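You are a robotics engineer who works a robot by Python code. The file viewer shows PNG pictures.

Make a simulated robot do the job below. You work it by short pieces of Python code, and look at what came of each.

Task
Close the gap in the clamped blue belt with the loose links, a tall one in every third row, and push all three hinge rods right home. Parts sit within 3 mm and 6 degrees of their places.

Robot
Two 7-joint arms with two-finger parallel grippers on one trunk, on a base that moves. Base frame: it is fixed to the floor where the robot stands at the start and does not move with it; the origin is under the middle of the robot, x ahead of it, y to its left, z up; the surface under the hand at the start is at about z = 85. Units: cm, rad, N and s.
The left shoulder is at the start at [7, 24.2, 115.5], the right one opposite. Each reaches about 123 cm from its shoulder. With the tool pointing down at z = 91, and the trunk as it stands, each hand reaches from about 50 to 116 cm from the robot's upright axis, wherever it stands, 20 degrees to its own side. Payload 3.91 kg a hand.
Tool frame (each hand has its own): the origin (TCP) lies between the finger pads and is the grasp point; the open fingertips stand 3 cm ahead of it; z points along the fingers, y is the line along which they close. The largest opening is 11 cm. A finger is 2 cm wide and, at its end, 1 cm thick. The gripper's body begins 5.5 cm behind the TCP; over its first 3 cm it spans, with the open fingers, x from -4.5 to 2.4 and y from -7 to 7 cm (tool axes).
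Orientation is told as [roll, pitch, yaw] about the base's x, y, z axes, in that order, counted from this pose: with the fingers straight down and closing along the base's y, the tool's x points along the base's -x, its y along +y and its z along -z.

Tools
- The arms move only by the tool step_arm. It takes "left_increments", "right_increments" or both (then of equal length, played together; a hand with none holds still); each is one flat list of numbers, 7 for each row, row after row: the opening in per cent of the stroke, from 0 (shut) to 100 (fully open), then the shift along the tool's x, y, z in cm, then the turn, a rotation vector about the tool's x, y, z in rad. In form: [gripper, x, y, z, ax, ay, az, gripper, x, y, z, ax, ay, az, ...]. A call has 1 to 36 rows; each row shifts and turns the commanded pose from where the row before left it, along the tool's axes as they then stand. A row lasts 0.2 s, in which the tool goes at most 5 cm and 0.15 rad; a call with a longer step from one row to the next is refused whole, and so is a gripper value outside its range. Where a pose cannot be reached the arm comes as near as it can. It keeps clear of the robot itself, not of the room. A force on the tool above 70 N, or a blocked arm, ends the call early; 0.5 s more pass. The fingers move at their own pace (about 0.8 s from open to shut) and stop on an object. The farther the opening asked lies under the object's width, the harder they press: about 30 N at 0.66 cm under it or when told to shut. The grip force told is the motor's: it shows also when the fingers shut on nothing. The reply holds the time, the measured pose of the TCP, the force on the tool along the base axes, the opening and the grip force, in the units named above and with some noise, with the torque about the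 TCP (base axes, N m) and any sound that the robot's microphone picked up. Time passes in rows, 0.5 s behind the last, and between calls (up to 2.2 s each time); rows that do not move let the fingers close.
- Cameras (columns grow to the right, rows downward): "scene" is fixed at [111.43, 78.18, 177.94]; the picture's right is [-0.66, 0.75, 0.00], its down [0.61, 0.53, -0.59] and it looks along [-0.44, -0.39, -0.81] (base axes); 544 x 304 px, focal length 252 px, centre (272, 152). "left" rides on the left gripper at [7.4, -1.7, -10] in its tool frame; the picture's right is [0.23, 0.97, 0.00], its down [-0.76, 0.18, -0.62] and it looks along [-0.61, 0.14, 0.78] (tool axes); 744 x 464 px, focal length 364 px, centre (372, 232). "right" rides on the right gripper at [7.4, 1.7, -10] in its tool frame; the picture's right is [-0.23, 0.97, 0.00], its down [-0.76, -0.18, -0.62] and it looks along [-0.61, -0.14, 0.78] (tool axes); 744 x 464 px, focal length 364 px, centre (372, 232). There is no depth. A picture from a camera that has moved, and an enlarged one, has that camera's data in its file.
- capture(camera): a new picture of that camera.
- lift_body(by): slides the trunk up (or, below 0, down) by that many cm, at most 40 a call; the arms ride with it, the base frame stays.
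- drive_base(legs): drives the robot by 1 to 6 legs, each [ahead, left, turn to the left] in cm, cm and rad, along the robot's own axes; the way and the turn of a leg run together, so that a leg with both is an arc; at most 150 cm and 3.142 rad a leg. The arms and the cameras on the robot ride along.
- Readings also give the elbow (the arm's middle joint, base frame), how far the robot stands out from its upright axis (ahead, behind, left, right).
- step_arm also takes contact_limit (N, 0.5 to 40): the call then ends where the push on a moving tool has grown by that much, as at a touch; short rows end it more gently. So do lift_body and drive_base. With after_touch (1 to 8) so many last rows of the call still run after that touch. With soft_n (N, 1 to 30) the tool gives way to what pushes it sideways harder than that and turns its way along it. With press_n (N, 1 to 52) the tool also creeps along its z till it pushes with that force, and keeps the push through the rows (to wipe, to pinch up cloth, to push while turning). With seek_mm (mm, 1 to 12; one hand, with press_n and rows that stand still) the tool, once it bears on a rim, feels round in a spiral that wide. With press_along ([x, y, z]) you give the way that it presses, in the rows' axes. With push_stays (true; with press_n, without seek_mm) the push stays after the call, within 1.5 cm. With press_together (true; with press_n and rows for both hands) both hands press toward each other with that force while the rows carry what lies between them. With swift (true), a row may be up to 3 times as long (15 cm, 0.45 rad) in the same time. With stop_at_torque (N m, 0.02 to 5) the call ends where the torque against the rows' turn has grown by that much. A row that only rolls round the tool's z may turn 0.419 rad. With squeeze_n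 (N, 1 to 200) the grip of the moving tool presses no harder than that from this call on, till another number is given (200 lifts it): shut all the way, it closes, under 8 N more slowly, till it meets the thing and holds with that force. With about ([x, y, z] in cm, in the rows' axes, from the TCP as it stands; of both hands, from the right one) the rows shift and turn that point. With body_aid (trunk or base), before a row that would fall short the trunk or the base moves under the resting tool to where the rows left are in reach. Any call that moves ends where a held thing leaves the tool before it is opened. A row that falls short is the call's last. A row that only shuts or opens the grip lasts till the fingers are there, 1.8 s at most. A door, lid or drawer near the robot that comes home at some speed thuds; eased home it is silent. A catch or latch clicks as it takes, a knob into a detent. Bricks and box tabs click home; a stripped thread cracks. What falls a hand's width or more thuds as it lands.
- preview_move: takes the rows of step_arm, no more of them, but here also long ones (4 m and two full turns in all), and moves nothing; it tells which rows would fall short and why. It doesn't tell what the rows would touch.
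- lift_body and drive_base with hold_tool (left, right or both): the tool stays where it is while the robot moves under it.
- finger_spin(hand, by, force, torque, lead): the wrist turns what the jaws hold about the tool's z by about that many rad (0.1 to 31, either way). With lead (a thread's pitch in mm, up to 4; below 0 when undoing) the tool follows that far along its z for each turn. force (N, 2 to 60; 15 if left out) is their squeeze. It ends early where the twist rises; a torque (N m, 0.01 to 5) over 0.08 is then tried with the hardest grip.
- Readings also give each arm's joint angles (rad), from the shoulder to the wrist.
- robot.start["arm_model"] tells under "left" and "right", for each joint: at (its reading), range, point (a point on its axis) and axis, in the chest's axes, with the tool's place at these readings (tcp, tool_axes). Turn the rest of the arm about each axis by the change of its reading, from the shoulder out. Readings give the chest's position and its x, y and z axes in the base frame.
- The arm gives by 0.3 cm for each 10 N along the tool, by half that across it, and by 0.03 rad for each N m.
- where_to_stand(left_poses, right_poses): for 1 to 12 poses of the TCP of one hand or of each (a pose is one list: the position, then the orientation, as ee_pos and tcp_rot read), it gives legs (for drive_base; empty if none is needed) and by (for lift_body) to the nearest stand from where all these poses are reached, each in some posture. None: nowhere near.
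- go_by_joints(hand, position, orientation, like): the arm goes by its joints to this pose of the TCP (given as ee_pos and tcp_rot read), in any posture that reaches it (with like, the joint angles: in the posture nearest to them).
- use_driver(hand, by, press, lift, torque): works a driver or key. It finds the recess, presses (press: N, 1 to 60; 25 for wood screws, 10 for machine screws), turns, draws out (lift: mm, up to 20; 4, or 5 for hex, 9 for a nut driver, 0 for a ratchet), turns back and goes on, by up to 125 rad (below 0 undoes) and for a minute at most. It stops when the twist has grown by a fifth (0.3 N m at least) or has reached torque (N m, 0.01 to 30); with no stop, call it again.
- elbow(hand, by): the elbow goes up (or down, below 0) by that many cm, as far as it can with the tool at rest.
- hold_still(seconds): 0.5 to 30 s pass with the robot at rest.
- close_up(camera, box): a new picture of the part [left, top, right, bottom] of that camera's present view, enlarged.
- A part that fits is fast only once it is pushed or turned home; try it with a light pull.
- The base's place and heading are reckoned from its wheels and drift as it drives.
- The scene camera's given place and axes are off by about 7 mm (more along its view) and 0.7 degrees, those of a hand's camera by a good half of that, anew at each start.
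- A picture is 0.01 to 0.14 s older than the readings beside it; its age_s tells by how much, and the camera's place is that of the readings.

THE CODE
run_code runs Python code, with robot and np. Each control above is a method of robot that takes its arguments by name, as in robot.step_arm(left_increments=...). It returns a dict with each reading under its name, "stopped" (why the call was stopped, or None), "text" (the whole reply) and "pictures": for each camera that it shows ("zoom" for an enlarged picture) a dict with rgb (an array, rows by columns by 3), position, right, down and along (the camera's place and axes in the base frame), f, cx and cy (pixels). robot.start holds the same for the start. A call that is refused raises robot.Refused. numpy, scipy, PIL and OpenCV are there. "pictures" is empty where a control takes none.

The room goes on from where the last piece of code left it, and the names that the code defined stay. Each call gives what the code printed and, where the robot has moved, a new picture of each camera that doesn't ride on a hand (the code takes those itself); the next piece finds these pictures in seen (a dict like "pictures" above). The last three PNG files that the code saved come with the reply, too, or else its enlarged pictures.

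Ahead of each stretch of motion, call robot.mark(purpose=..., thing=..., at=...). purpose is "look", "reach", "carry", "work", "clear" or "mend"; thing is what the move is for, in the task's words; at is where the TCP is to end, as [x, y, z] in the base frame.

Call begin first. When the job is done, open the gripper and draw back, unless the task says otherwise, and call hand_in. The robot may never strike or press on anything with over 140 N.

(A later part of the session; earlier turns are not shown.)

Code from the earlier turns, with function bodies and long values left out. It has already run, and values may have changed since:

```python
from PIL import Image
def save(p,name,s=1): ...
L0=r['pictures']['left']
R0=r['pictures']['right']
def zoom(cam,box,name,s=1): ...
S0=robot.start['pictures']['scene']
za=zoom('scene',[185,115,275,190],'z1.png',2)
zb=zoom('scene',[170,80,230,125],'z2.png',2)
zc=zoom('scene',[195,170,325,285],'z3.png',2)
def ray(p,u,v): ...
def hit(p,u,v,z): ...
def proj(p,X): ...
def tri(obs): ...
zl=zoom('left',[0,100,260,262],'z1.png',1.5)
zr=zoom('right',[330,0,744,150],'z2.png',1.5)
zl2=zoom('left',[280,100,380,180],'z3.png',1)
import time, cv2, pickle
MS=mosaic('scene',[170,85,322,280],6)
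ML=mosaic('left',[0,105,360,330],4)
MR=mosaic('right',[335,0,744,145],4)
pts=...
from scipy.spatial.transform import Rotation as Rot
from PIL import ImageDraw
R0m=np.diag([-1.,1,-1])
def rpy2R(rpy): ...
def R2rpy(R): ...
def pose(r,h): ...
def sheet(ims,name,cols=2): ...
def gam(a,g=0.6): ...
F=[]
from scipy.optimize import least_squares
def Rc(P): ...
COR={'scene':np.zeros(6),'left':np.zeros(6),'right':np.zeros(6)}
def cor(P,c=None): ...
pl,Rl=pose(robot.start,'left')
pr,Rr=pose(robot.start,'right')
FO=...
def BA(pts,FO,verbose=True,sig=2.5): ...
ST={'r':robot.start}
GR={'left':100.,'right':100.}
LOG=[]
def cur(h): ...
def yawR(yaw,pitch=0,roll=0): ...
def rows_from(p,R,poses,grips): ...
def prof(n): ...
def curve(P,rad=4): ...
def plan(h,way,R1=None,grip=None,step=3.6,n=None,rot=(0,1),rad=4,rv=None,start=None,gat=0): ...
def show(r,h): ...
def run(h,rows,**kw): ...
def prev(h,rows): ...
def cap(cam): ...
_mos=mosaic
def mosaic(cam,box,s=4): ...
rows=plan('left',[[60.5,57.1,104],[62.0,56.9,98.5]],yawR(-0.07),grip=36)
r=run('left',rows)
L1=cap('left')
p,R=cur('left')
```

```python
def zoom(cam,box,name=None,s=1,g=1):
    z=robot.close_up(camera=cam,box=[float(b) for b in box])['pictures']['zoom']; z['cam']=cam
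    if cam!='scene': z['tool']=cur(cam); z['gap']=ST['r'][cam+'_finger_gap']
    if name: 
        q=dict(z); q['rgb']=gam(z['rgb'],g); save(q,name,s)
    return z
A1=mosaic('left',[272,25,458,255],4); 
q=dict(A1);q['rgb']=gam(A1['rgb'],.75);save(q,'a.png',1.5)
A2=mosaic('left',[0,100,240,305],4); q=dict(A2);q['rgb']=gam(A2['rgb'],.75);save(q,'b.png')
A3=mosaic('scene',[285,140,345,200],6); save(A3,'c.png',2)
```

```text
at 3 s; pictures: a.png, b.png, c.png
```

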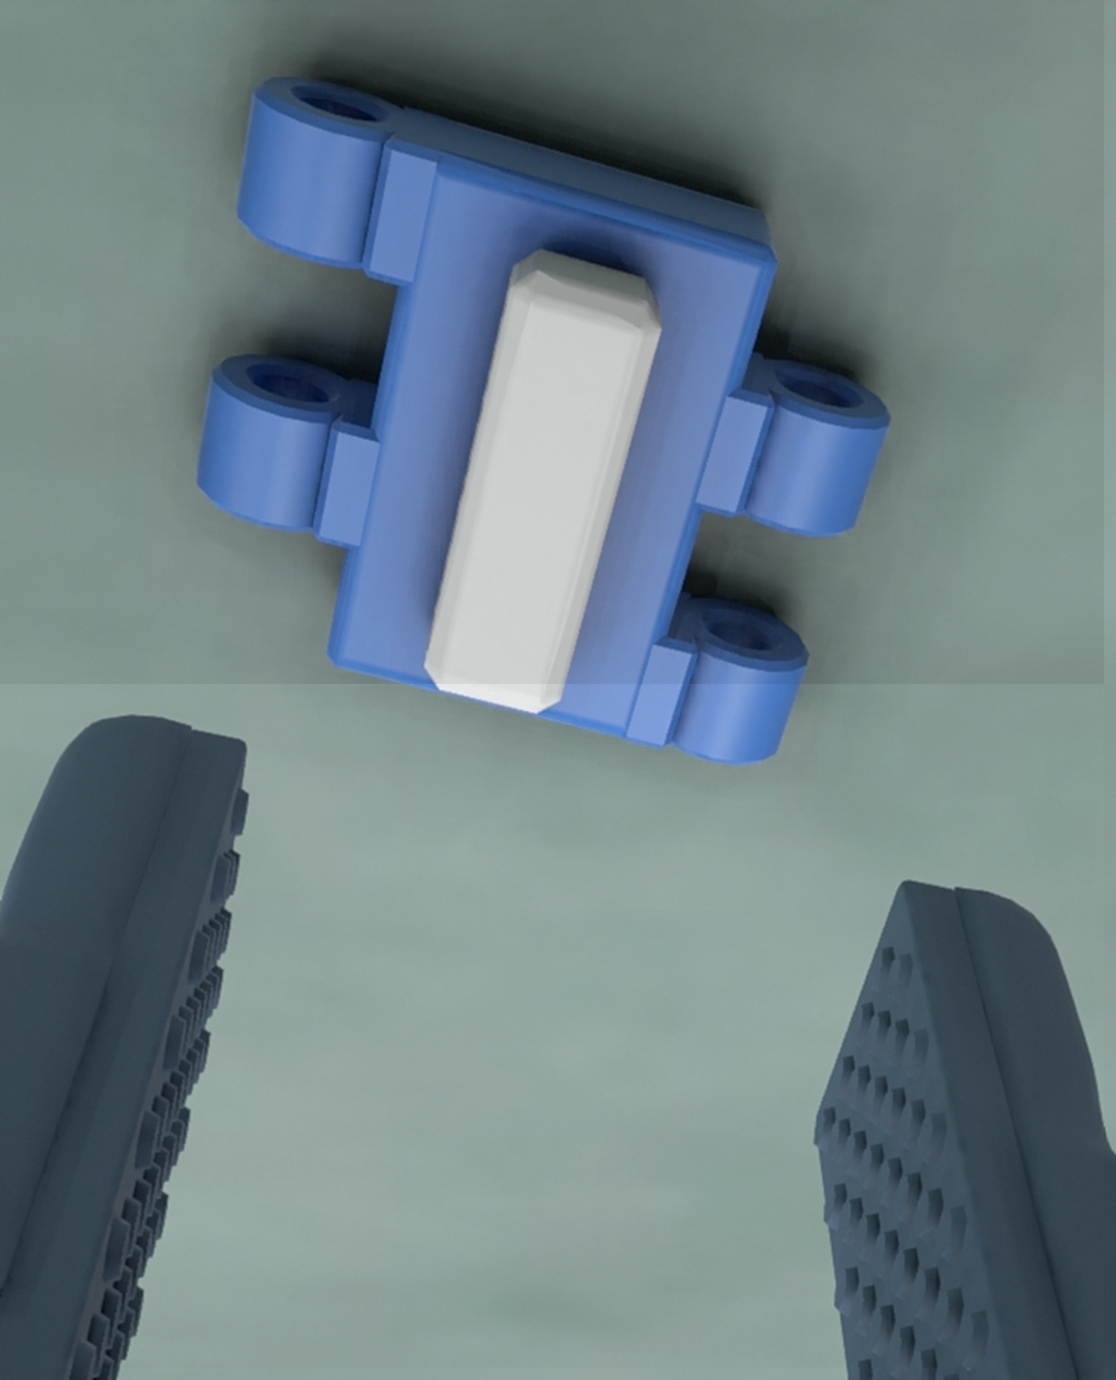

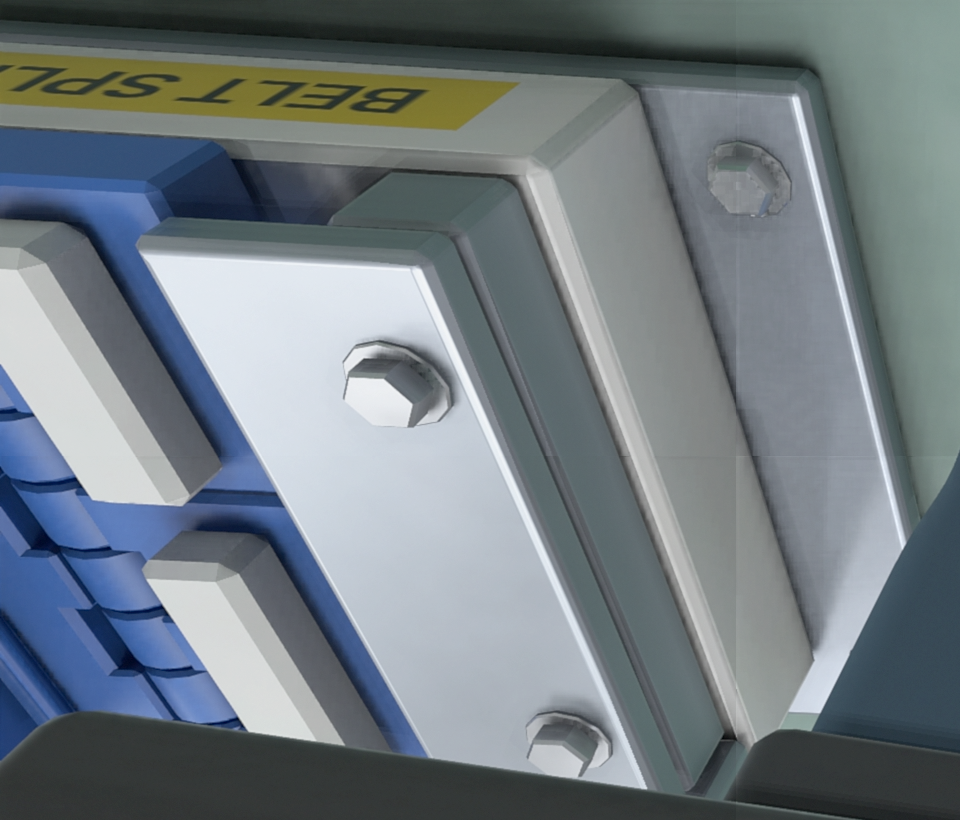

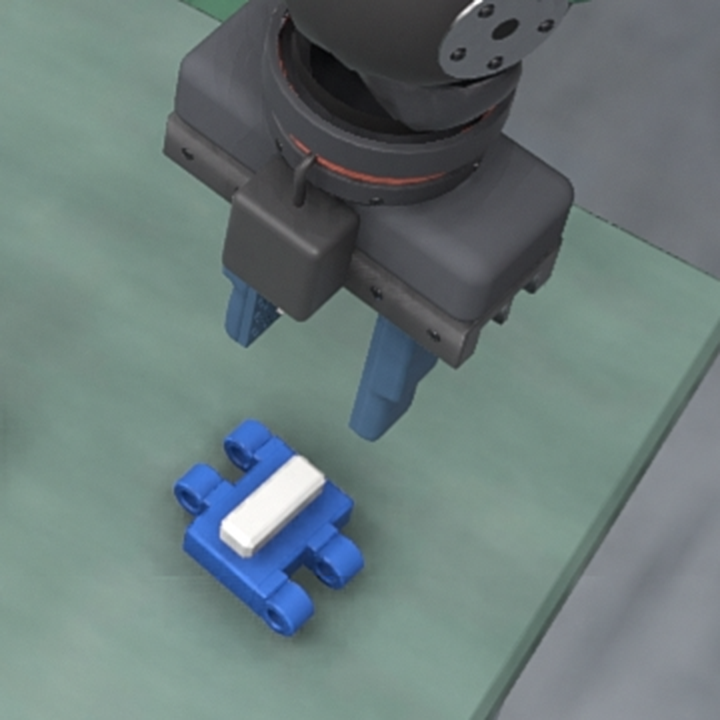

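```python
def k(P,u,v,s): return (P,u/s,v/s)
pts.pop('short bar near');pts.pop('short bar far')
pts['h0']=[k(A1,339,104,1.5),(zl2,234,118)];pts['h2']=[k(A1,290,380,1.5),(zl2,209,224)]
pts['h1']=[k(A1,823,387,1.5),(zl2,446,243)];pts['h3']=[k(A1,741,632,1.5),(zl2,415,340)]
pts['b1']=[k(A1,528,302,1.5),(zl2,305,209),k(A3,299,459,2)];pts['b2']=[k(A1,641,330,1.5),(zl2,360,224),k(A3,321,478,2)]
pts['b3']=[k(A1,544,700,1.5),(zl2,323,372),k(A3,246,542,2)];pts['b4']=[k(A1,442,681,1.5),(zl2,272,360),k(A3,224,522,2)]
pts['bolt base near+']=[(MS,659,546),(ML,940,221),(A2,742,184)]
pts['bolt clamp near+']=[(MS,626,489),(A2,378,400)]
pts['bolt clamp far+']=[(MS,565,563),(ML,835,490),(A2,555,760)]
pts['base near+']=[(MS,682,541),(ML,976,178),(A2,800,93)]
pl,Rl=cur('left')
FO+=[(A1,pl,Rl,4.0,1,-1,246/1.5,740/1.5),(A1,pl,Rl,4.0,1,1,904/1.5,879/1.5),(A1,pl,Rl,4.0,-1,1,815/1.5,1125/1.5)]
W=BA(pts,FO)
for P in (A1,):
    Q=cor(P)
    for n,(u,v) in {'K0ni':(436,162),'K0no':(393,149),'K0fi':(414,282),'K0fo':(368,272),'K1ni':(729,398),'K1no':(769,408),'K1fi':(697,507),'K2ni':(378,444),'K2fi':(360,545),'K3ni':(654,645),'K3fi':(627,737),'c1':(770,263),'c2':(333,660)}.items(): print(n,hit(Q,u/1.5,v/1.5,86.4))
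```

```text
scene [ 0.2  -0.11  0.46] [0.13 0.78 0.18] sd [0.49 0.46 0.43] [0.26 0.25 0.31]
left [ 0.05 -0.22  0.82] [ 0.2  -0.02  0.1 ] sd [0.03 0.06 0.14] [0.09 0.07 0.22]
right [ 0.28  0.02 -0.28] [-0.1   0.01  0.27] sd [0.09 0.1  0.14] [0.3 0.3 0.2]
finger [0.96 0.02 2.99] rms 0.7065977272986289 [('fingleft', np.float64(3.8)), ('fingleft', np.float64(4.2)), ('fingleft', np.float64(3.1)), ('fingleft', np.float64(2.5))]
bolt base far+ [77.76 46.99 85.84] [0.18 0.12 0.29]
bolt base near+ [66.87 45.9  85.94] [0.15 0.11 0.28]
bolt clamp far+ [74.57 44.06 91.7 ] [0.17 0.1  0.19]
base far+ [79.3  48.25 85.61] [0.19 0.12 0.29]
base near+ [65.31 46.87 85.55] [0.15 0.11 0.3 ]
rail+ [77.67 45.64 90.91] [0.19 0.12 0.27]
bolt base far- [82.65 -2.42 85.61] [0.23 0.2  0.48]
bolt clamp far- [78.97 -0.16 91.18] [0.2  0.16 0.44]
bolt clamp near- [71.97 -0.85 91.2 ] [0.17 0.15 0.47]
base far- [84.47 -3.29 85.14] [0.24 0.21 0.49]
rail- [82.38 -0.9  90.65] [0.22 0.17 0.44]
long bar + [90.89 35.74 87.36] [0.22 0.21 0.35]
long bar - [93.35 31.41 87.05] [0.22 0.21 0.35]
row5 long bar near [67.55 28.82 91.34] [0.17 0.18 0.29]
row5 long bar far [72.53 29.28 91.41] [0.18 0.17 0.27]
h0 [59.31 54.5  85.92] [0.12 0.06 0.42]
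h2 [61.78 54.25 86.06] [0.22 0.07 0.6 ]
h1 [61.   59.4  86.09] [0.15 0.07 0.43]
h3 [63.72 59.16 85.71] [0.25 0.08 0.56]
b1 [60.31 56.4  87.45] [0.11 0.05 0.33]
b2 [60.41 57.48 87.37] [0.11 0.05 0.31]
b3 [64.08 57.15 87.38] [0.15 0.06 0.32]
b4 [63.99 56.09 87.49] [0.14 0.05 0.3 ]
bolt clamp near+ [67.62 43.37 91.72] [0.15 0.14 0.22]
K0ni [59.54 55.45 86.4 ]
K0no [59.49 55.06 86.4 ]
K0fi [60.59 55.37 86.4 ]
K0fo [60.57 54.94 86.4 ]
K1ni [61.16 58.48 86.4 ]
K1no [61.19 58.88 86.4 ]
K1fi [62.25 58.37 86.4 ]
K2ni [62.14 55.18 86.4 ]
K2fi [63.17 55.11 86.4 ]
K3ni [63.73 58.21 86.4 ]
K3fi [64.79 58.1  86.4 ]
c1 [59.89 58.61 86.4 ]
c2 [64.43 54.95 86.4 ]
at 3 s; pictures: none, as the robot has not moved
```

```python
from scipy.ndimage import map_coordinates
MT={'left':np.array([7.45,-1.52,-9.95]),'right':np.array([7.45,1.52,-10.0])}
def _mr(sg):
    al=np.array([-0.609,0.1425*sg,0.7803]);al/=np.linalg.norm(al); rt=np.cross(al,[0,0,1.])*sg*0+np.array([0.228*sg,0.9737,0]); rt-=al*(rt@al); rt/=np.linalg.norm(rt)
    return np.stack([rt,np.cross(al,rt),al],1)
MRo={'left':_mr(1),'right':_mr(-1)}
def toolof(P):
    R=Rc(P)@MRo[P['cam']].T; U,_,Vt=np.linalg.svd(R); R=U@Vt
    return np.array(P['position'])-R@MT[P['cam']],R
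D=dict(s=1.3,kw=1.1,p=5.0,bh=1.6,r=0.75,hr=0.38,bw=0.7,bt=2.45,bc=0.18,bm=0.55,nt=1.38,ft=0.25,fh=5.5,fm=0.4)
def seg(a,b,n=None,m=0.12):
    a,b=np.array(a,float),np.array(b,float);L=np.linalg.norm(b-a);n=n or max(2,int(L/0.22)); t=np.linspace(min(m/L,.3),1-min(m/L,.3),n)[:,None]
    return a+(b-a)*t,np.tile((b-a)/L,(n,1))
KIND={'short':(4,0),'shortm':(4,1),'long':(5,0),'tall':(9,0)}
def link(kind,D,eye):
    "origin: middle of the link's underside; x along the hinge, y along the belt; -y side has the even slots"
    n,par=KIND[kind]; s,kw,p,bh,r=D['s'],D['kw'],D['p'],D['bh'],D['r']; hl=n*s/2-(s-kw)/2; E=[];PR=[]
    PR.append(('b',np.array([-hl,-bh,0]),np.array([hl,bh,2*r])))
    for i in range(n):
        sg=-1 if (i+par)%2==0 else 1; xc=(i-(n-1)/2)*s; yc=sg*p/2
        PR.append(('c',xc-kw/2,xc+kw/2,yc,r,r)); ys=sorted([sg*bh,sg*(p/2-.45)]); PR.append(('b',np.array([xc-kw/2,ys[0],2*r-D['nt']]),np.array([xc+kw/2,ys[1],D['nt']])))
        for x in (xc-kw/2,xc+kw/2):
            a=np.linspace(-2.0,2.0,14); 
            E.append((np.c_[np.full(14,x),yc+sg*r*np.cos(a),r+r*np.sin(a)],np.c_[np.zeros(14),-sg*np.sin(a),np.cos(a)]))
            a=np.linspace(0,2*np.pi,10,endpoint=False); hr=D['hr']
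            E.append((np.c_[np.full(10,x),yc+hr*np.cos(a),r+hr*np.sin(a)],np.c_[np.zeros(10),-np.sin(a),np.cos(a)]))
        d=np.array([eye[1]-yc,eye[2]-r]); a0=np.arctan2(d[1],d[0]); da=np.arccos(min(1,r/np.linalg.norm(d)))
        for a in (a0+da,a0-da):
            y,z=yc+r*np.cos(a),r+r*np.sin(a); E.append(seg([xc-kw/2,y,z],[xc+kw/2,y,z],5))
        # body edge in the open slot
        E.append(seg([max(-hl,xc-s/2),-sg*(bh-.02),2*r-.04],[min(hl,xc+s/2),-sg*(bh-.02),2*r-.04],4))
    for x in (-hl,hl):
        E.append(seg([x*(1-.02/hl),-bh,2*r-.03],[x*(1-.02/hl),bh,2*r-.03],10))
    if kind=='tall':
        fl=hl-D['fm'];ft,fh=D['ft'],D['fh'];PR.append(('b',np.array([-fl,-ft,2*r]),np.array([fl,ft,fh])))
        for y in (-ft,ft):
            E.append(seg([-fl,y*.85,fh-.04],[fl,y*.85,fh-.04],24))
            for x in (-fl,fl): E.append(seg([x,y*.9,2*r+.4],[x,y*.9,fh],10))
    else:
        bl=hl-D['bm'];bw,bt,c=D['bw'],D['bt'],D['bc'];PR.append(('b',np.array([-bl+c/2,-bw+c/2,2*r]),np.array([bl-c/2,bw-c/2,bt-.03])))
        for ax,half,other in ((1,bw,bl),(0,bl,bw)):
            for sg in (-1,1):
                e=sg*eye[ax]
                if e>half: y,z=half,2*r+(c*.6)     # side seen: its foot
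                else:
                    y,z=((half,bt-c) if (half-e)<(eye[2]-bt) else (half-c,bt))
                if e>half: continue_=False
                a=np.zeros(3);b=np.zeros(3);a[ax]=b[ax]=sg*y;a[2]=b[2]=z if e<=half else 2*r;a[1-ax]=-other+c;b[1-ax]=other-c
                E.append(seg(a,b,14 if ax==1 else 5))
    return np.concatenate([e[0] for e in E]),np.concatenate([e[1] for e in E]),PR
def occl(X,eye,PR,eps=0.04):
    d=eye-X;L=np.linalg.norm(d,axis=1);d=d/L[:,None];d[np.abs(d)<1e-9]=1e-9;o=np.zeros(len(X),bool)
    for pr in PR:
        if pr[0]=='b':
            t1=(pr[1]+eps-X)/d;t2=(pr[2]-eps-X)/d;tn=np.minimum(t1,t2).max(1);tf=np.maximum(t1,t2).min(1)
        else:
            _,x0,x1,yc,zc,r=pr;r=r-eps;t1=(x0+eps-X[:,0])/d[:,0];t2=(x1-eps-X[:,0])/d[:,0]
            oy,oz=X[:,1]-yc,X[:,2]-zc;a=d[:,1]**2+d[:,2]**2;b=oy*d[:,1]+oz*d[:,2];c=oy**2+oz**2-r*r;q=b*b-a*c;sq=np.sqrt(np.maximum(q,0))
            tn=np.maximum(np.minimum(t1,t2),(-b-sq)/a);tf=np.where(q>0,np.minimum(np.maximum(t1,t2),(-b+sq)/a),-1e9)
        o|=(tf>np.maximum(tn,0))&(tn<L)
    return o
def handPR(g):
    h=g/2;PR=[('b',np.array([-4.7,-8,-8.5]),np.array([2.5,8,-5.4]))]
    for sg in (-1,1):
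        for w,z1,xw in ((1.25,3.1,1.15),(1.8,.8,1.4)):
            ys=sorted([sg*(h-.1),sg*(h+w)]);PR.append(('b',np.array([-xw,ys[0],-6]),np.array([xw,ys[1],z1])))
    return PR
def T6(v): return np.array(v[:3],float),Rot.from_euler('xyz',v[3:]).as_matrix()
def feat(P):
    if '_f' not in P:
        a=np.asarray(P['rgb']).astype(np.float32)/255; a=np.log(a+.08); P['_f']=cv2.GaussianBlur(a,(0,0),1.0)
    return P['_f']
def visible(P,Xw,objs,D):
    Q=cor(P);eye=Q['position'];v=np.ones(len(Xw),bool)
    for kind,(t,R) in objs:
        el=R.T@(eye-t); PR=kind if isinstance(kind,list) else MODEL(kind,D,el)[2]; v&=~occl((Xw-t)@R,el,PR)
    if P['cam']!='scene':
        t,R=toolof(P);v&=~occl((Xw-t)@R,R.T@(eye-t),handPR(P.get('gap',11)),0)
    uv=proj(Q,Xw);H,Wd=P['rgb'].shape[:2]
    return v&(uv[:,0]>4)&(uv[:,1]>4)&(uv[:,0]<Wd-4)&(uv[:,1]<H-4)&((Xw-eye)@Q['along']>1)
def MODEL(kind,D,el): return link(kind,D,el)
def edges(P,kind,T,D):
    t,R=T;X,Tn,_=MODEL(kind,D,R.T@(cor(P)['position']-t));return X@R.T+t,Tn@R.T
def search(P,Xw,Tw,rng):
    Q=cor(P);uv=proj(Q,Xw);t=proj(Q,Xw+.01*Tw)-uv;t/=np.linalg.norm(t,axis=1)[:,None]+1e-12;n=np.c_[-t[:,1],t[:,0]]
    ppc=P['f']/np.median((Xw-Q['position'])@Q['along']);Rp=max(2.0,rng*ppc);s=np.arange(-Rp-1,Rp+1.01,.5);f=feat(P);acc=0
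    for a in (-2,-1,0,1,2):
        g=uv[:,None]+n[:,None]*s[None,:,None]+t[:,None]*a*max(.6,.025*ppc)-.5
        acc=acc+np.stack([map_coordinates(f[...,c],[g[...,1],g[...,0]],order=1,mode='nearest') for c in range(3)],-1)/5
    G=np.linalg.norm(acc[:,4:]-acc[:,:-4],axis=2);s2=s[2:-2];pk=np.zeros_like(G,bool);pk[:,1:-1]=(G[:,1:-1]>=G[:,2:])&(G[:,1:-1]>=G[:,:-2])
    sc=np.where(pk,G*np.exp(-.5*(s2/(Rp*.7))**2),0);i=sc.argmax(1);ar=np.arange(len(i));g=np.where(pk[ar,i],G[ar,i],0)
    i=np.clip(i,1,G.shape[1]-2);a,b,c=G[ar,i-1],G[ar,i],G[ar,i+1];off=np.clip(.5*(a-c)/(a-2*b+c-1e-9),-1,1)*.5
    return uv+n*(s2[i]+off)[:,None],n,np.clip((g-.04)/.2,0,1),ppc
def fit(x0,build,prior=None,rngs=(.25,.18,.12,.08,.06),verbose=True):
    "build(x)->(D,[(P,kind,T,occluders)])"
    x=np.array(x0,float)
    for rng in rngs:
        Dx,items=build(x);M=[]
        for P,kind,T,oc in items:
            Xw,Tw=edges(P,kind,T,Dx);v=np.where(visible(P,Xw,[(kind,T)]+oc,Dx))[0]
            if len(v)<3: M.append(None);continue
            m,n,w,ppc=search(P,Xw[v],Tw[v],rng);ok=w>0;M.append((v[ok],m[ok],n[ok],np.sqrt(w[ok])/np.hypot(.6,.015*ppc+rng*.1*ppc),ppc))
        def res(x,raw=False):
            Dx,items=build(x);o=[]
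            for (P,kind,T,oc),mm in zip(items,M):
                if mm is None: o.append(np.zeros(0));continue
                v,m,n,w,ppc=mm;e=((proj(cor(P),edges(P,kind,T,Dx)[0][v])-m)*n).sum(1)
                o.append(e/ppc if raw else np.sign(e)*np.sqrt(np.log1p((e*w)**2)))
            if raw: return o
            if prior is not None: o.append(np.atleast_1d(prior(x)))
            return np.concatenate(o)
        s=least_squares(res,x,max_nfev=12,diff_step=None,x_scale='jac');x=s.x
    build(x)
    if verbose: print('n/median err',[(len(e),round(float(np.median(np.abs(e))),3)) for e in res(x,True) if len(e)])
    try: sd=np.sqrt(np.diag(np.linalg.inv(s.jac.T@s.jac)))
    except: sd=x*np.nan
    return x,sd
def overlay(P,objs,D,oc=[],s=1,crop=True,g=.75):
    im=Image.fromarray(gam(P['rgb'],g));im=im.resize((int(im.width*s),int(im.height*s)),Image.LANCZOS);dr=ImageDraw.Draw(im);al=[]
    for kind,T in objs:
        Xw,_=edges(P,kind,T,D);v=visible(P,Xw,objs+oc,D);uv=proj(cor(P),Xw[v])*s;al.append(uv)
        for u,w in uv: dr.ellipse([u-1.7,w-1.7,u+.7,w+.7],fill=(255,30,0))
    al=np.concatenate(al)
    if crop and len(al): im=im.crop((max(0,al[:,0].min()-25),max(0,al[:,1].min()-25),min(im.width,al[:,0].max()+25),min(im.height,al[:,1].max()+25)))
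    return np.asarray(im)
FO=[(P,*toolof(P),g,sx,sy,u,v) for P,p,R,g,sx,sy,u,v in FO]
W=BA(pts,FO,verbose=False); print(COR)
keys=['s','kw','p','bh','r','hr','bw','bt','bm']
def build(x):
    Dx=dict(D);Dx.update(zip(keys,x[4:]));T=T6([x[0],x[1],x[2],0,0,x[3]])
    return Dx,[(P,'short',T,[]) for P in (A1,zl2,A3)]
x0=np.r_[62.2,56.78,85.0,-0.095,[D[k_] for k_ in keys]]
x,sd=fit(x0,build,prior=lambda x:(x[4:]-x0[4:])/.1)
print(np.round(x,3).tolist(),sd.round(3).tolist())
Dx,it=build(x);sheet([overlay(P,[(kd,T)],Dx,s=s_) for (P,kd,T,_),s_ in zip(it,(1.5,2,5))],'o.png',3)
```

```text
{'scene': array([ 0.25, -0.1 ,  0.37,  0.  ,  0.01,  0.  ]), 'left': array([ 0.1 , -0.19,  0.77,  0.  , -0.  ,  0.  ]), 'right': array([ 0.31,  0.12, -0.51, -0.  ,  0.  ,  0.01])}
n/median err [(218, 0.01), (213, 0.009), (195, 0.04)]
[62.128, 56.827, 84.881, -0.096, 1.297, 1.106, 5.012, 1.705, 0.811, 0.34, 0.692, 2.733, 0.487] [0.003, 0.002, 0.01, 0.001, 0.002, 0.005, 0.009, 0.004, 0.005, 0.006, 0.003, 0.025, 0.008]
at 3 s; pictures: none, as the robot has not moved
```

View /workdir/runs/start0/o.png

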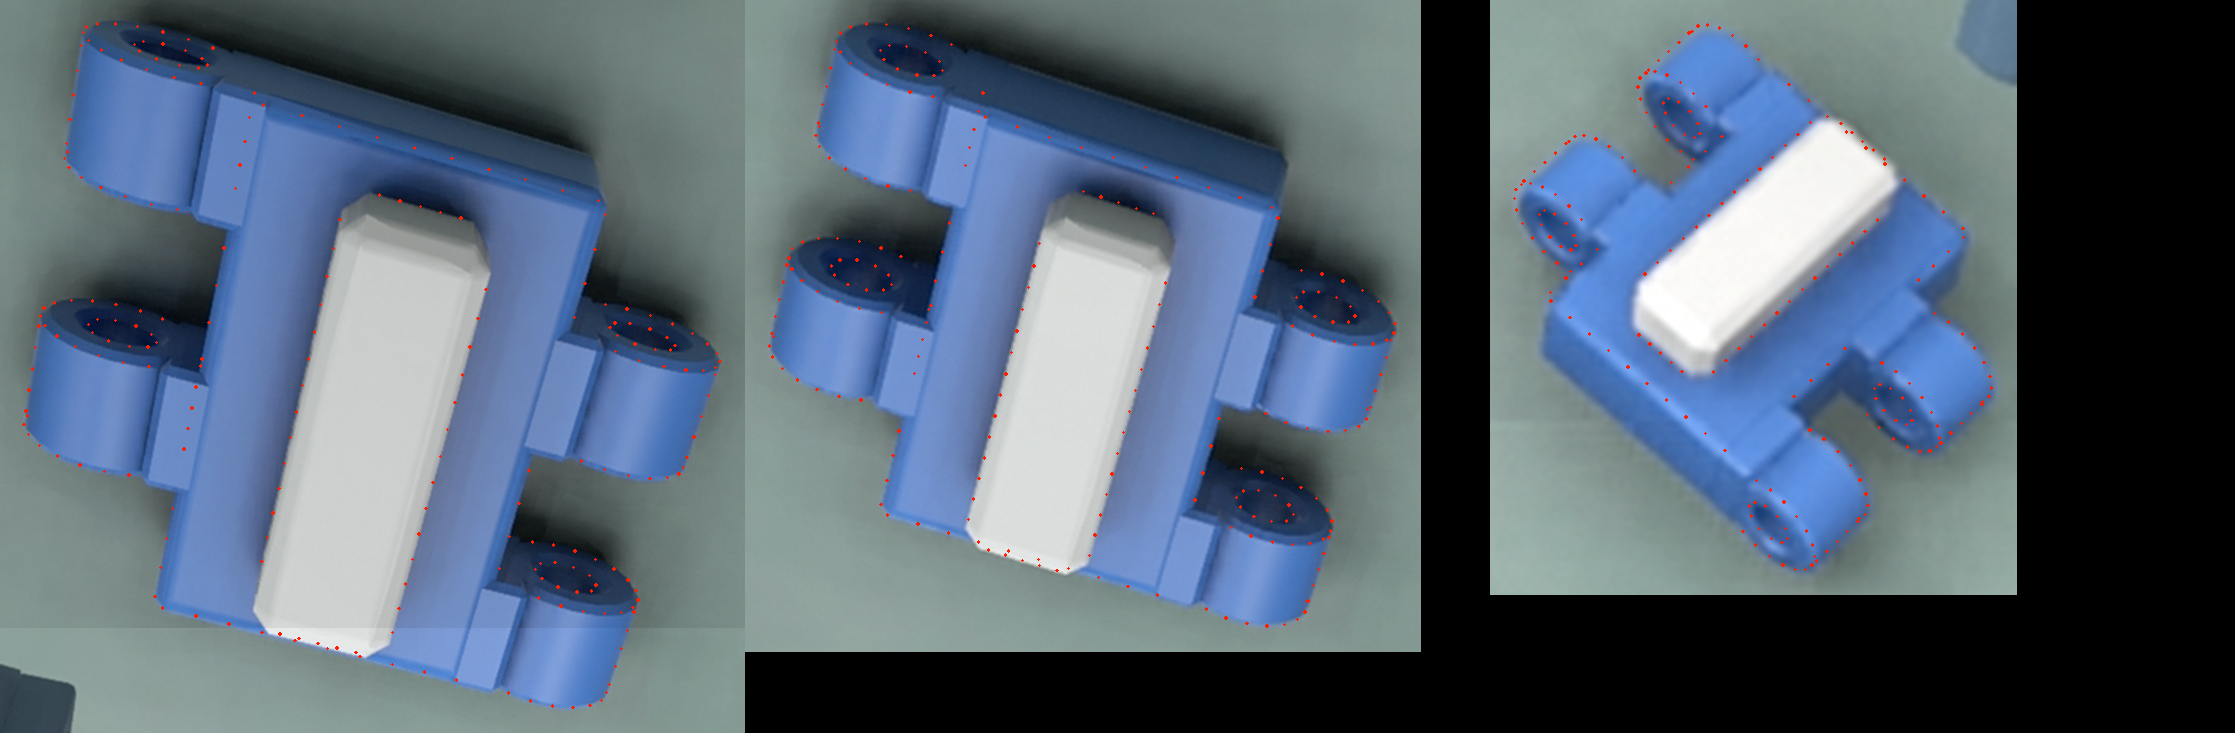

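```python
D.update(s=1.3,kw=1.1,p=5.0,bh=1.68,r=0.8,hr=0.36,bw=0.7,bt=2.65,bm=0.5,nt=1.45)
CT={}
def upd(h):
    P=robot.capture(camera=h)['pictures'][h];P['cam']=h;CT[h]=toolof(P);P['gap']=ST['r'][h+'_finger_gap'];return P
def cur(h): return CT[h]
upd('left');upd('right')
def run(h,rows,**kw):
    r=robot.step_arm(**{h+'_increments':rows},**kw); ST['r']=r; GR[h]=rows[-7]; show(r,h); P=upd(h); ST['P'+h]=P
    LOG.append((h,r,CT[h])); print('   cam-tool',CT[h][0],R2rpy(CT[h][1]).round(4).tolist()); return r
print(cur('left')[0],R2rpy(cur('left')[1]).round(4).tolist())
rows=plan('left',[[62.13,56.83,95],[62.13,56.83,89.9]],yawR(-0.096),step=2.2,rot=(0,.6),rad=2)
r=run('left',rows)
B1=mosaic('left',[250,95,480,250],4); q=dict(B1);q['rgb']=gam(B1['rgb'],.75);save(q,'a.png',1.5)
```

```text
[61.92 57.01 98.73] [0.0045, 0.0004, -0.0654]
t 4.7 stopped None | left pos [62.12, 56.71, 89.83] rot [-0.007, -0.002, -0.101] F [0.4, -0.3, -0.5] T [-0.03, -0.03, 0.0] gap 4.02 grip 0.1 q [-0.517, 1.916, 0.185, 1.979, 1.721, -1.122, 0.396]
["left joints allow a turn about the tool's z of: [3.316, -2.967]"]
   cam-tool [62.39 56.68 89.76] [-0.0062, -0.0001, -0.1]
at 5 s; pictures: scene, a.png
```

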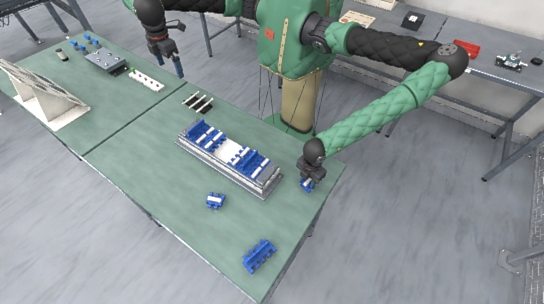

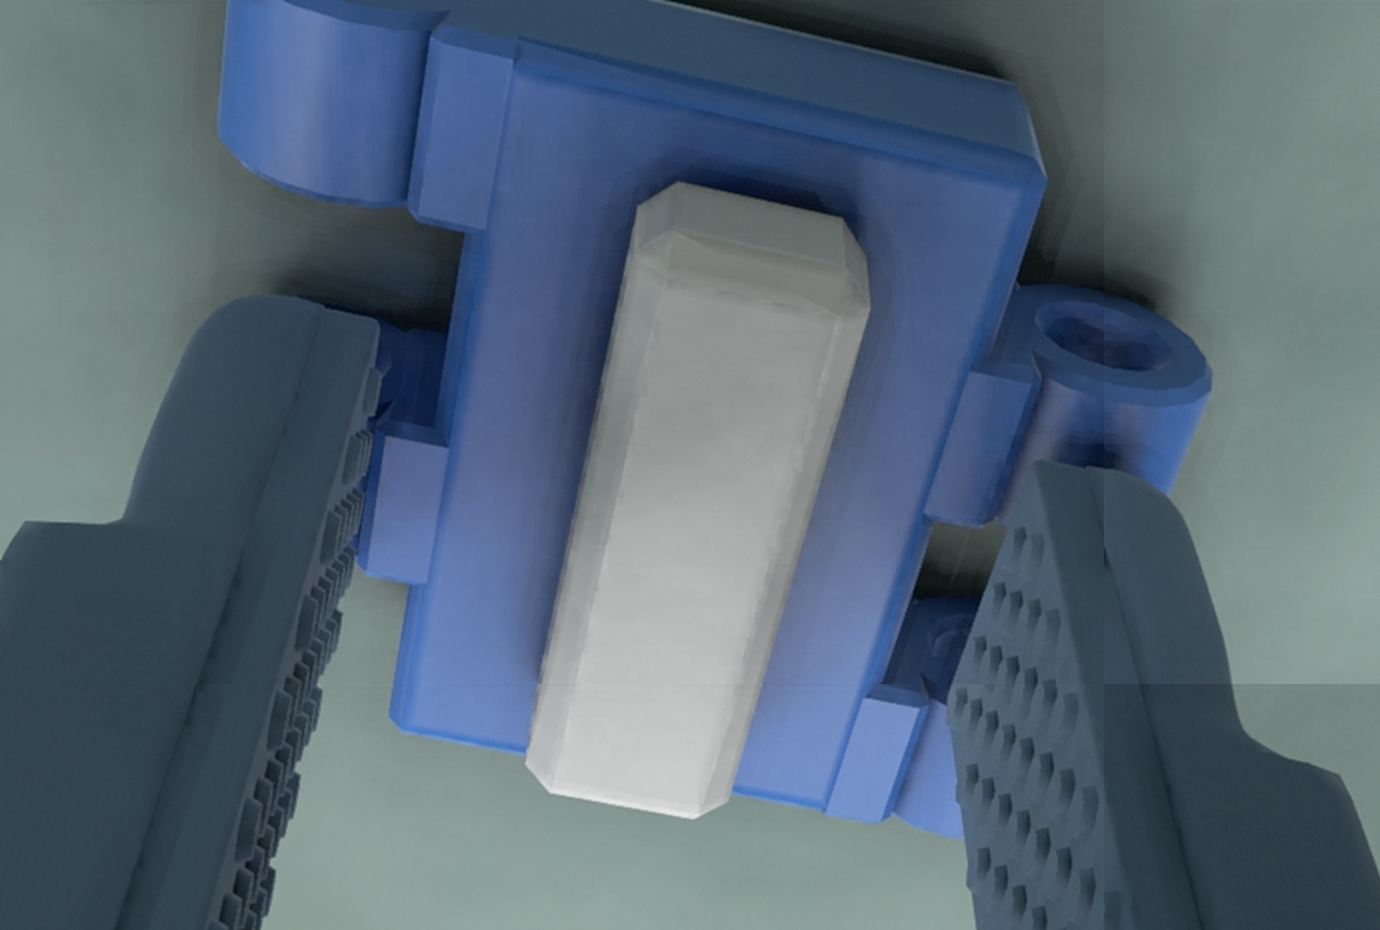

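```python
def fitpose(Ps,kind,v0,free=(0,1,2,5),oc=[],rngs=(.3,.2,.12,.08,.06),pr=None):
    v0=np.array(v0,float);free=list(free)
    def build(x):
        v=v0.copy();v[free]=x;return D,[(P,kind,T6(v),oc) for P in Ps]
    x,sd=fit(v0[free],build,rngs=rngs,prior=(None if pr is None else (lambda x:(x-v0[free])/np.array(pr))));v=v0.copy();v[free]=x
    print(kind,v.round(3).tolist(),'sd',sd.round(3).tolist());return v
def intool(P,v):
    p,R=toolof(P);t,Q=T6(v);print('  in tool',(R.T@(t-p)).round(3).tolist(),'rot',Rot.from_matrix(R0m@R.T@Q).as_rotvec().round(4).tolist());return R.T@(t-p),R.T@Q
B1=mosaic('left',[250,65,480,250],3)
v=fitpose([B1],'short',[62.13,56.83,84.9,0,0,-.096]);intool(B1,v)
v=fitpose([B1],'short',v,free=range(6),rngs=(.1,.06,.05));intool(B1,v)
for P in (A1,zl2): fitpose([P],'short',[62.13,56.83,84.9,0,0,-.096])
sheet([overlay(B1,[('short',T6(v))],D,s=2)],'o1.png',1)
```

```text
n/median err [(138, 0.011)]
short [62.249, 56.672, 84.889, 0.0, 0.0, -0.094] sd [0.009, 0.004, 0.019, 0.001]
  in tool [0.14, 0.011, 4.873] rot [0.0062, 0.0001, 0.0065]
n/median err [(136, 0.007)]
short [62.224, 56.686, 84.867, 0.006, 0.019, -0.093] sd [0.01, 0.007, 0.017, 0.004, 0.004, 0.002]
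  in tool [0.166, 0.021, 4.895] rot [0.0121, 0.0196, 0.0073]
n/median err [(217, 0.015)]
short [62.086, 56.822, 85.002, 0.0, 0.0, -0.095] sd [0.008, 0.003, 0.021, 0.001]
n/median err [(207, 0.01)]
short [62.038, 56.83, 85.072, 0.0, 0.0, -0.095] sd [0.021, 0.003, 0.043, 0.001]
at 5 s; pictures: o1.png
```

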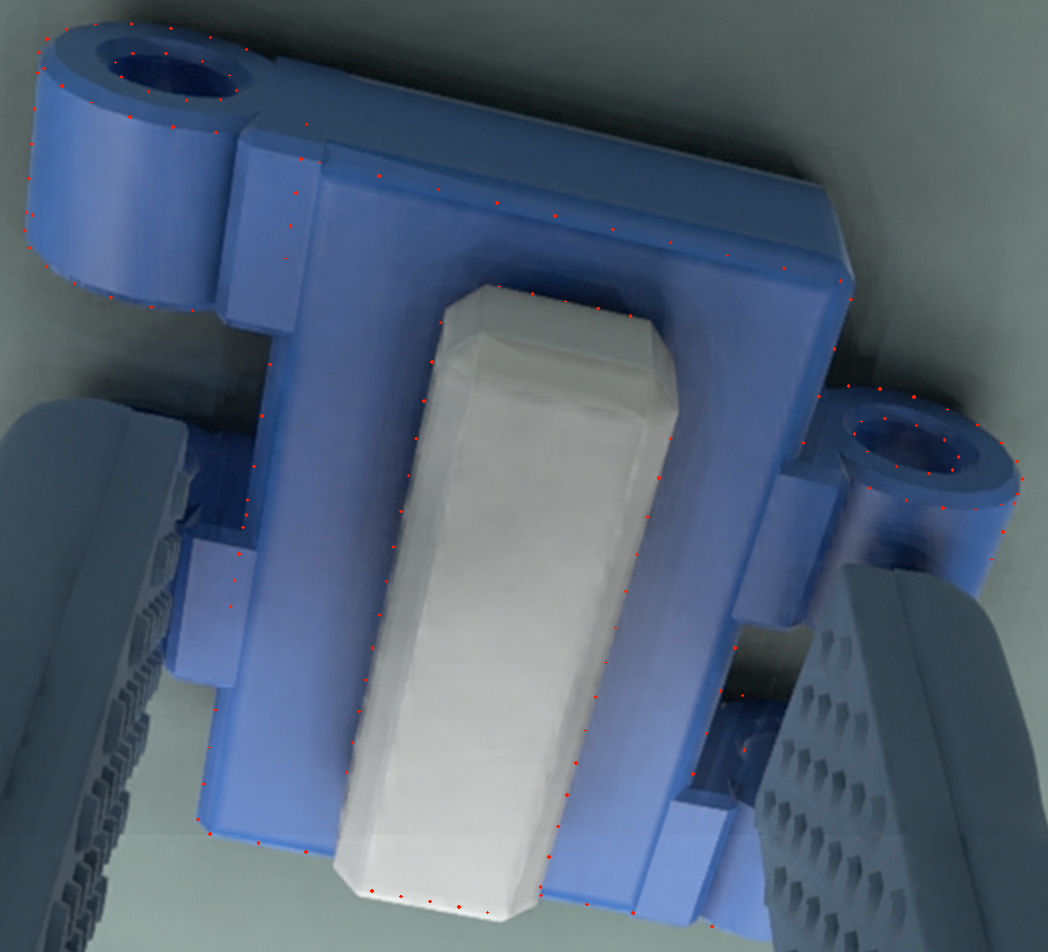

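```python
r=run('left',[0,0,0,0.08,0,0,0]+[0,0,0,0,0,0,0]*3)
BELT=[('tall',0,0),('short',1,-3.25),('long',1,2.6),('long',2,-2.6),('shortm',2,3.25),('long',5,-2.6),('shortm',5,3.25),('tall',6,0),('short',7,-3.25),('long',7,2.6)]
def inj(J,x,y,z=0,yaw=0):
    t,R=T6(J);return t+R@np.array([x,y,z]),R@Rot.from_euler('z',yaw).as_matrix()
def belt(J,rows=range(8)): return [(kd,inj(J,x,(k_-3.5)*D['p'])) for kd,k_,x in BELT if k_ in rows]
def jigocc(J): return [([('b',np.array([5.85,-23.4,-4]),np.array([6.7,23.4,2.0])),('b',np.array([-5.8,18.6,0]),np.array([5.8,23.4,2.3])),('b',np.array([-5.8,-23.4,0]),np.array([5.8,-18.6,2.3]))],T6(J))]
def fitbelt(Ps,J0,free=(0,1,2,5),rows=(1,2,5,7),oc=[],rngs=(.3,.2,.12,.08,.06),pr=None):
    J0=np.array(J0,float);free=list(free)
    def build(x):
        J=J0.copy();J[free]=x;o=belt(J)+jigocc(J)+oc;return D,[(P,kd,T,o) for P in Ps for kd,T in belt(J,rows)]
    x,sd=fit(J0[free],build,rngs=rngs,prior=(None if pr is None else (lambda x:(x-J0[free])/np.array(pr))));J=J0.copy();J[free]=x
    print('belt',J.round(3).tolist(),'sd',sd.round(3).tolist());return J
J0=[73.38,21.85,88.8,0,0,.1]
Js=fitbelt([MS],J0);Jl=fitbelt([ML],Js,rows=(2,5));Jr=fitbelt([MR],Js,rows=(1,2,5));Ja=fitbelt([A2],Js,rows=(7,))
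sheet([overlay(MS,belt(Js),D,jigocc(Js),s=2.5)],'o1.png',1)
sheet([overlay(ML,belt(Jl),D,jigocc(Jl),s=1),overlay(MR,belt(Jr),D,jigocc(Jr),s=1)],'o2.png',1)
B2=mosaic('left',[250,65,480,250],3)
v2=fitpose([B2],'short',v,free=range(6),rngs=(.2,.1,.06,.05));HS=intool(B2,v2)
sheet([overlay(B2,[('short',T6(v2))],D,s=1.5)],'o3.png',1)
```

```text
t 5.8 stopped None | left pos [62.2, 56.69, 89.87] rot [-0.001, -0.007, -0.099] F [0.8, -0.3, 2.1] T [-0.01, -0.02, 0.01] gap 1.3 grip 29.3 q [-0.513, 1.913, 0.182, 1.984, 1.709, -1.119, 0.401]
["left joints allow a turn about the tool's z of: [3.316, -2.967]"]
   cam-tool [62.21 56.64 89.78] [-0.0029, -0.005, -0.1019]
n/median err [(133, 0.061), (131, 0.034), (187, 0.037), (150, 0.053), (170, 0.051), (124, 0.043), (99, 0.041), (105, 0.033)]
belt [73.741, 22.354, 89.762, 0.0, 0.0, 0.102] sd [0.012, 0.016, 0.025, 0.0]
n/median err [(15, 0.014), (16, 0.018)]
belt [73.369, 22.738, 90.24, 0.0, 0.0, 0.089] sd [0.081, 0.1, 0.103, 0.002]
n/median err [(10, 0.018), (53, 0.021), (5, 0.01), (32, 0.014), (7, 0.026)]
belt [73.817, 22.386, 89.865, 0.0, 0.0, 0.096] sd [0.02, 0.019, 0.056, 0.001]
n/median err [(12, 0.016), (15, 0.014)]
belt [75.337, 21.811, 89.208, 0.0, 0.0, 0.168] sd [0.179, 0.087, 0.086, 0.008]
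n/median err [(129, 0.007)]
short [62.129, 56.625, 84.903, -0.0, 0.019, -0.095] sd [0.009, 0.005, 0.016, 0.004, 0.004, 0.002]
  in tool [0.105, -0.01, 4.879] rot [0.0024, 0.0238, 0.0066]
at 6 s; pictures: scene, o1.png, o2.png, o3.png
```

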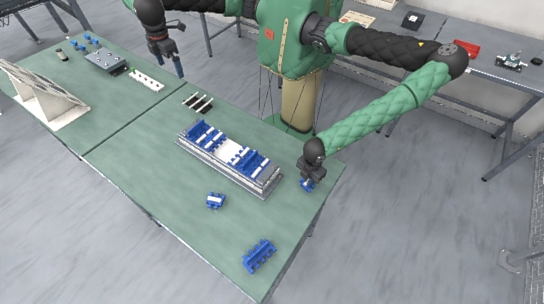

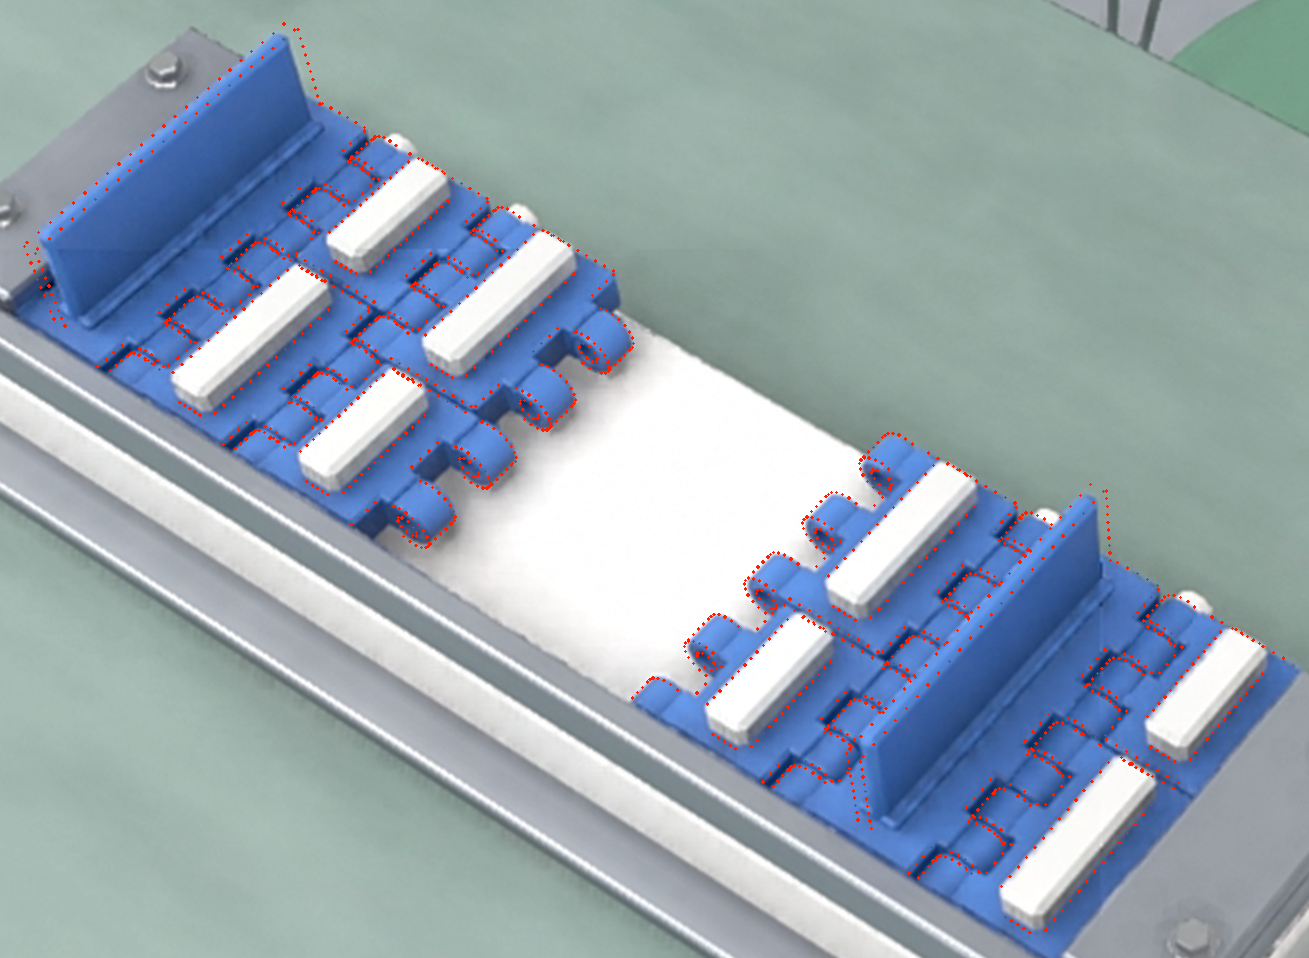

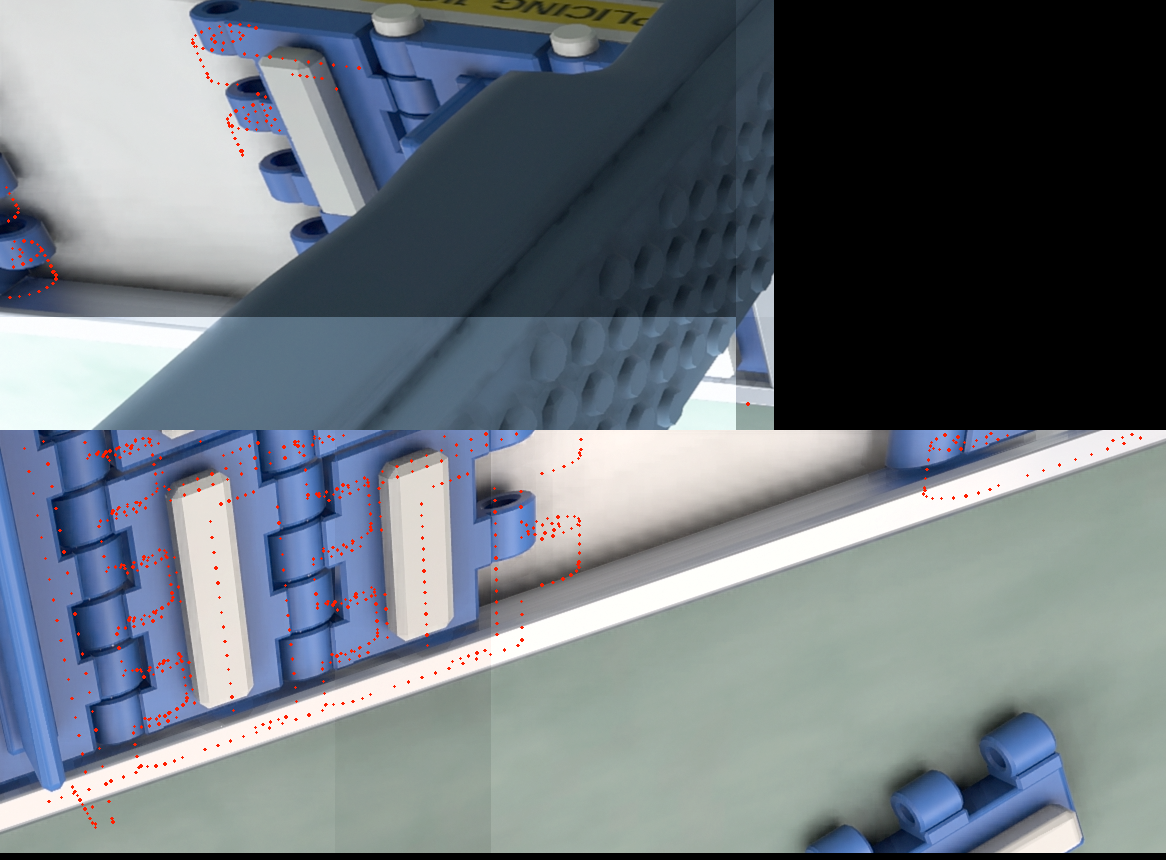

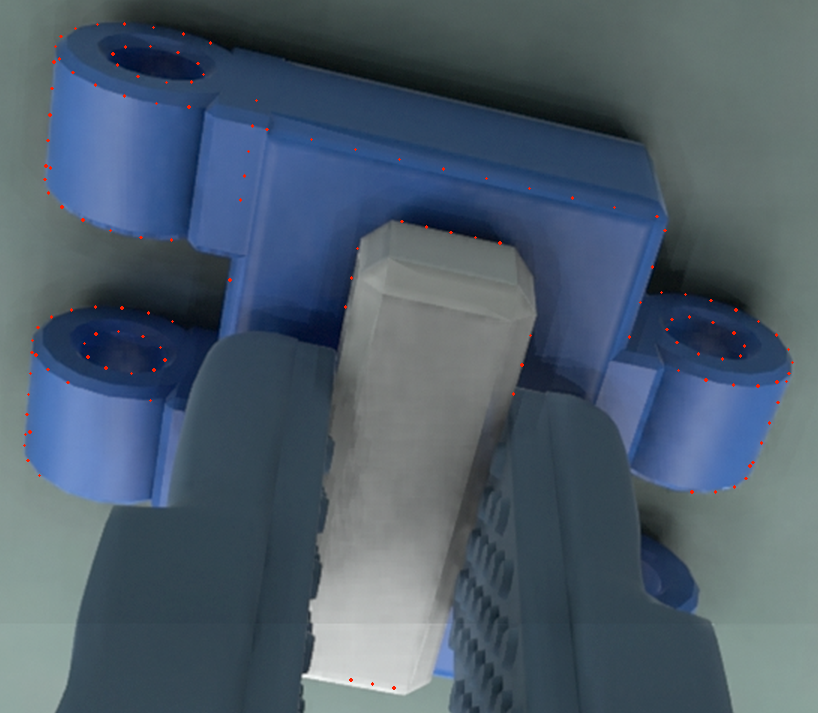

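```python
J=np.array([73.38,21.85,88.9,0,0,.1])
tg,_=inj(J,-3.25,2.5);print(tg)
p,R=cur('left')
robot.mark(purpose='carry',thing='short loose link',at=[float(tg[0]),float(tg[1]),93.8])
rows=plan('left',[[p[0],p[1],99],[65,44,102.5],[tg[0],tg[1]+.5,102.5],[tg[0]+.1,tg[1],97.6]],yawR(0.095),step=3.8,rad=5,rot=(.1,.85))
prev('left',rows)
r=run('left',rows)
C1=mosaic('left',[60,10,680,330],2);save(C1,'a.png')
```

```text
[69.9  24.01 88.9 ]
16 rows: every row is in reach
t 9.5 stopped None | left pos [69.96, 24.06, 97.63] rot [-0.001, -0.001, 0.098] F [-0.6, -0.7, -0.3] T [-0.01, -0.01, 0.0] gap 1.3 grip 29.6 q [-0.843, 2.435, 0.66, 2.018, 1.937, -1.03, 1.058]
["left joints allow a turn about the tool's z of: [4.014, -1.92]"]
   cam-tool [70.01 24.09 97.44] [0.0003, 0.003, 0.0957]
at 9 s; pictures: scene, a.png
```

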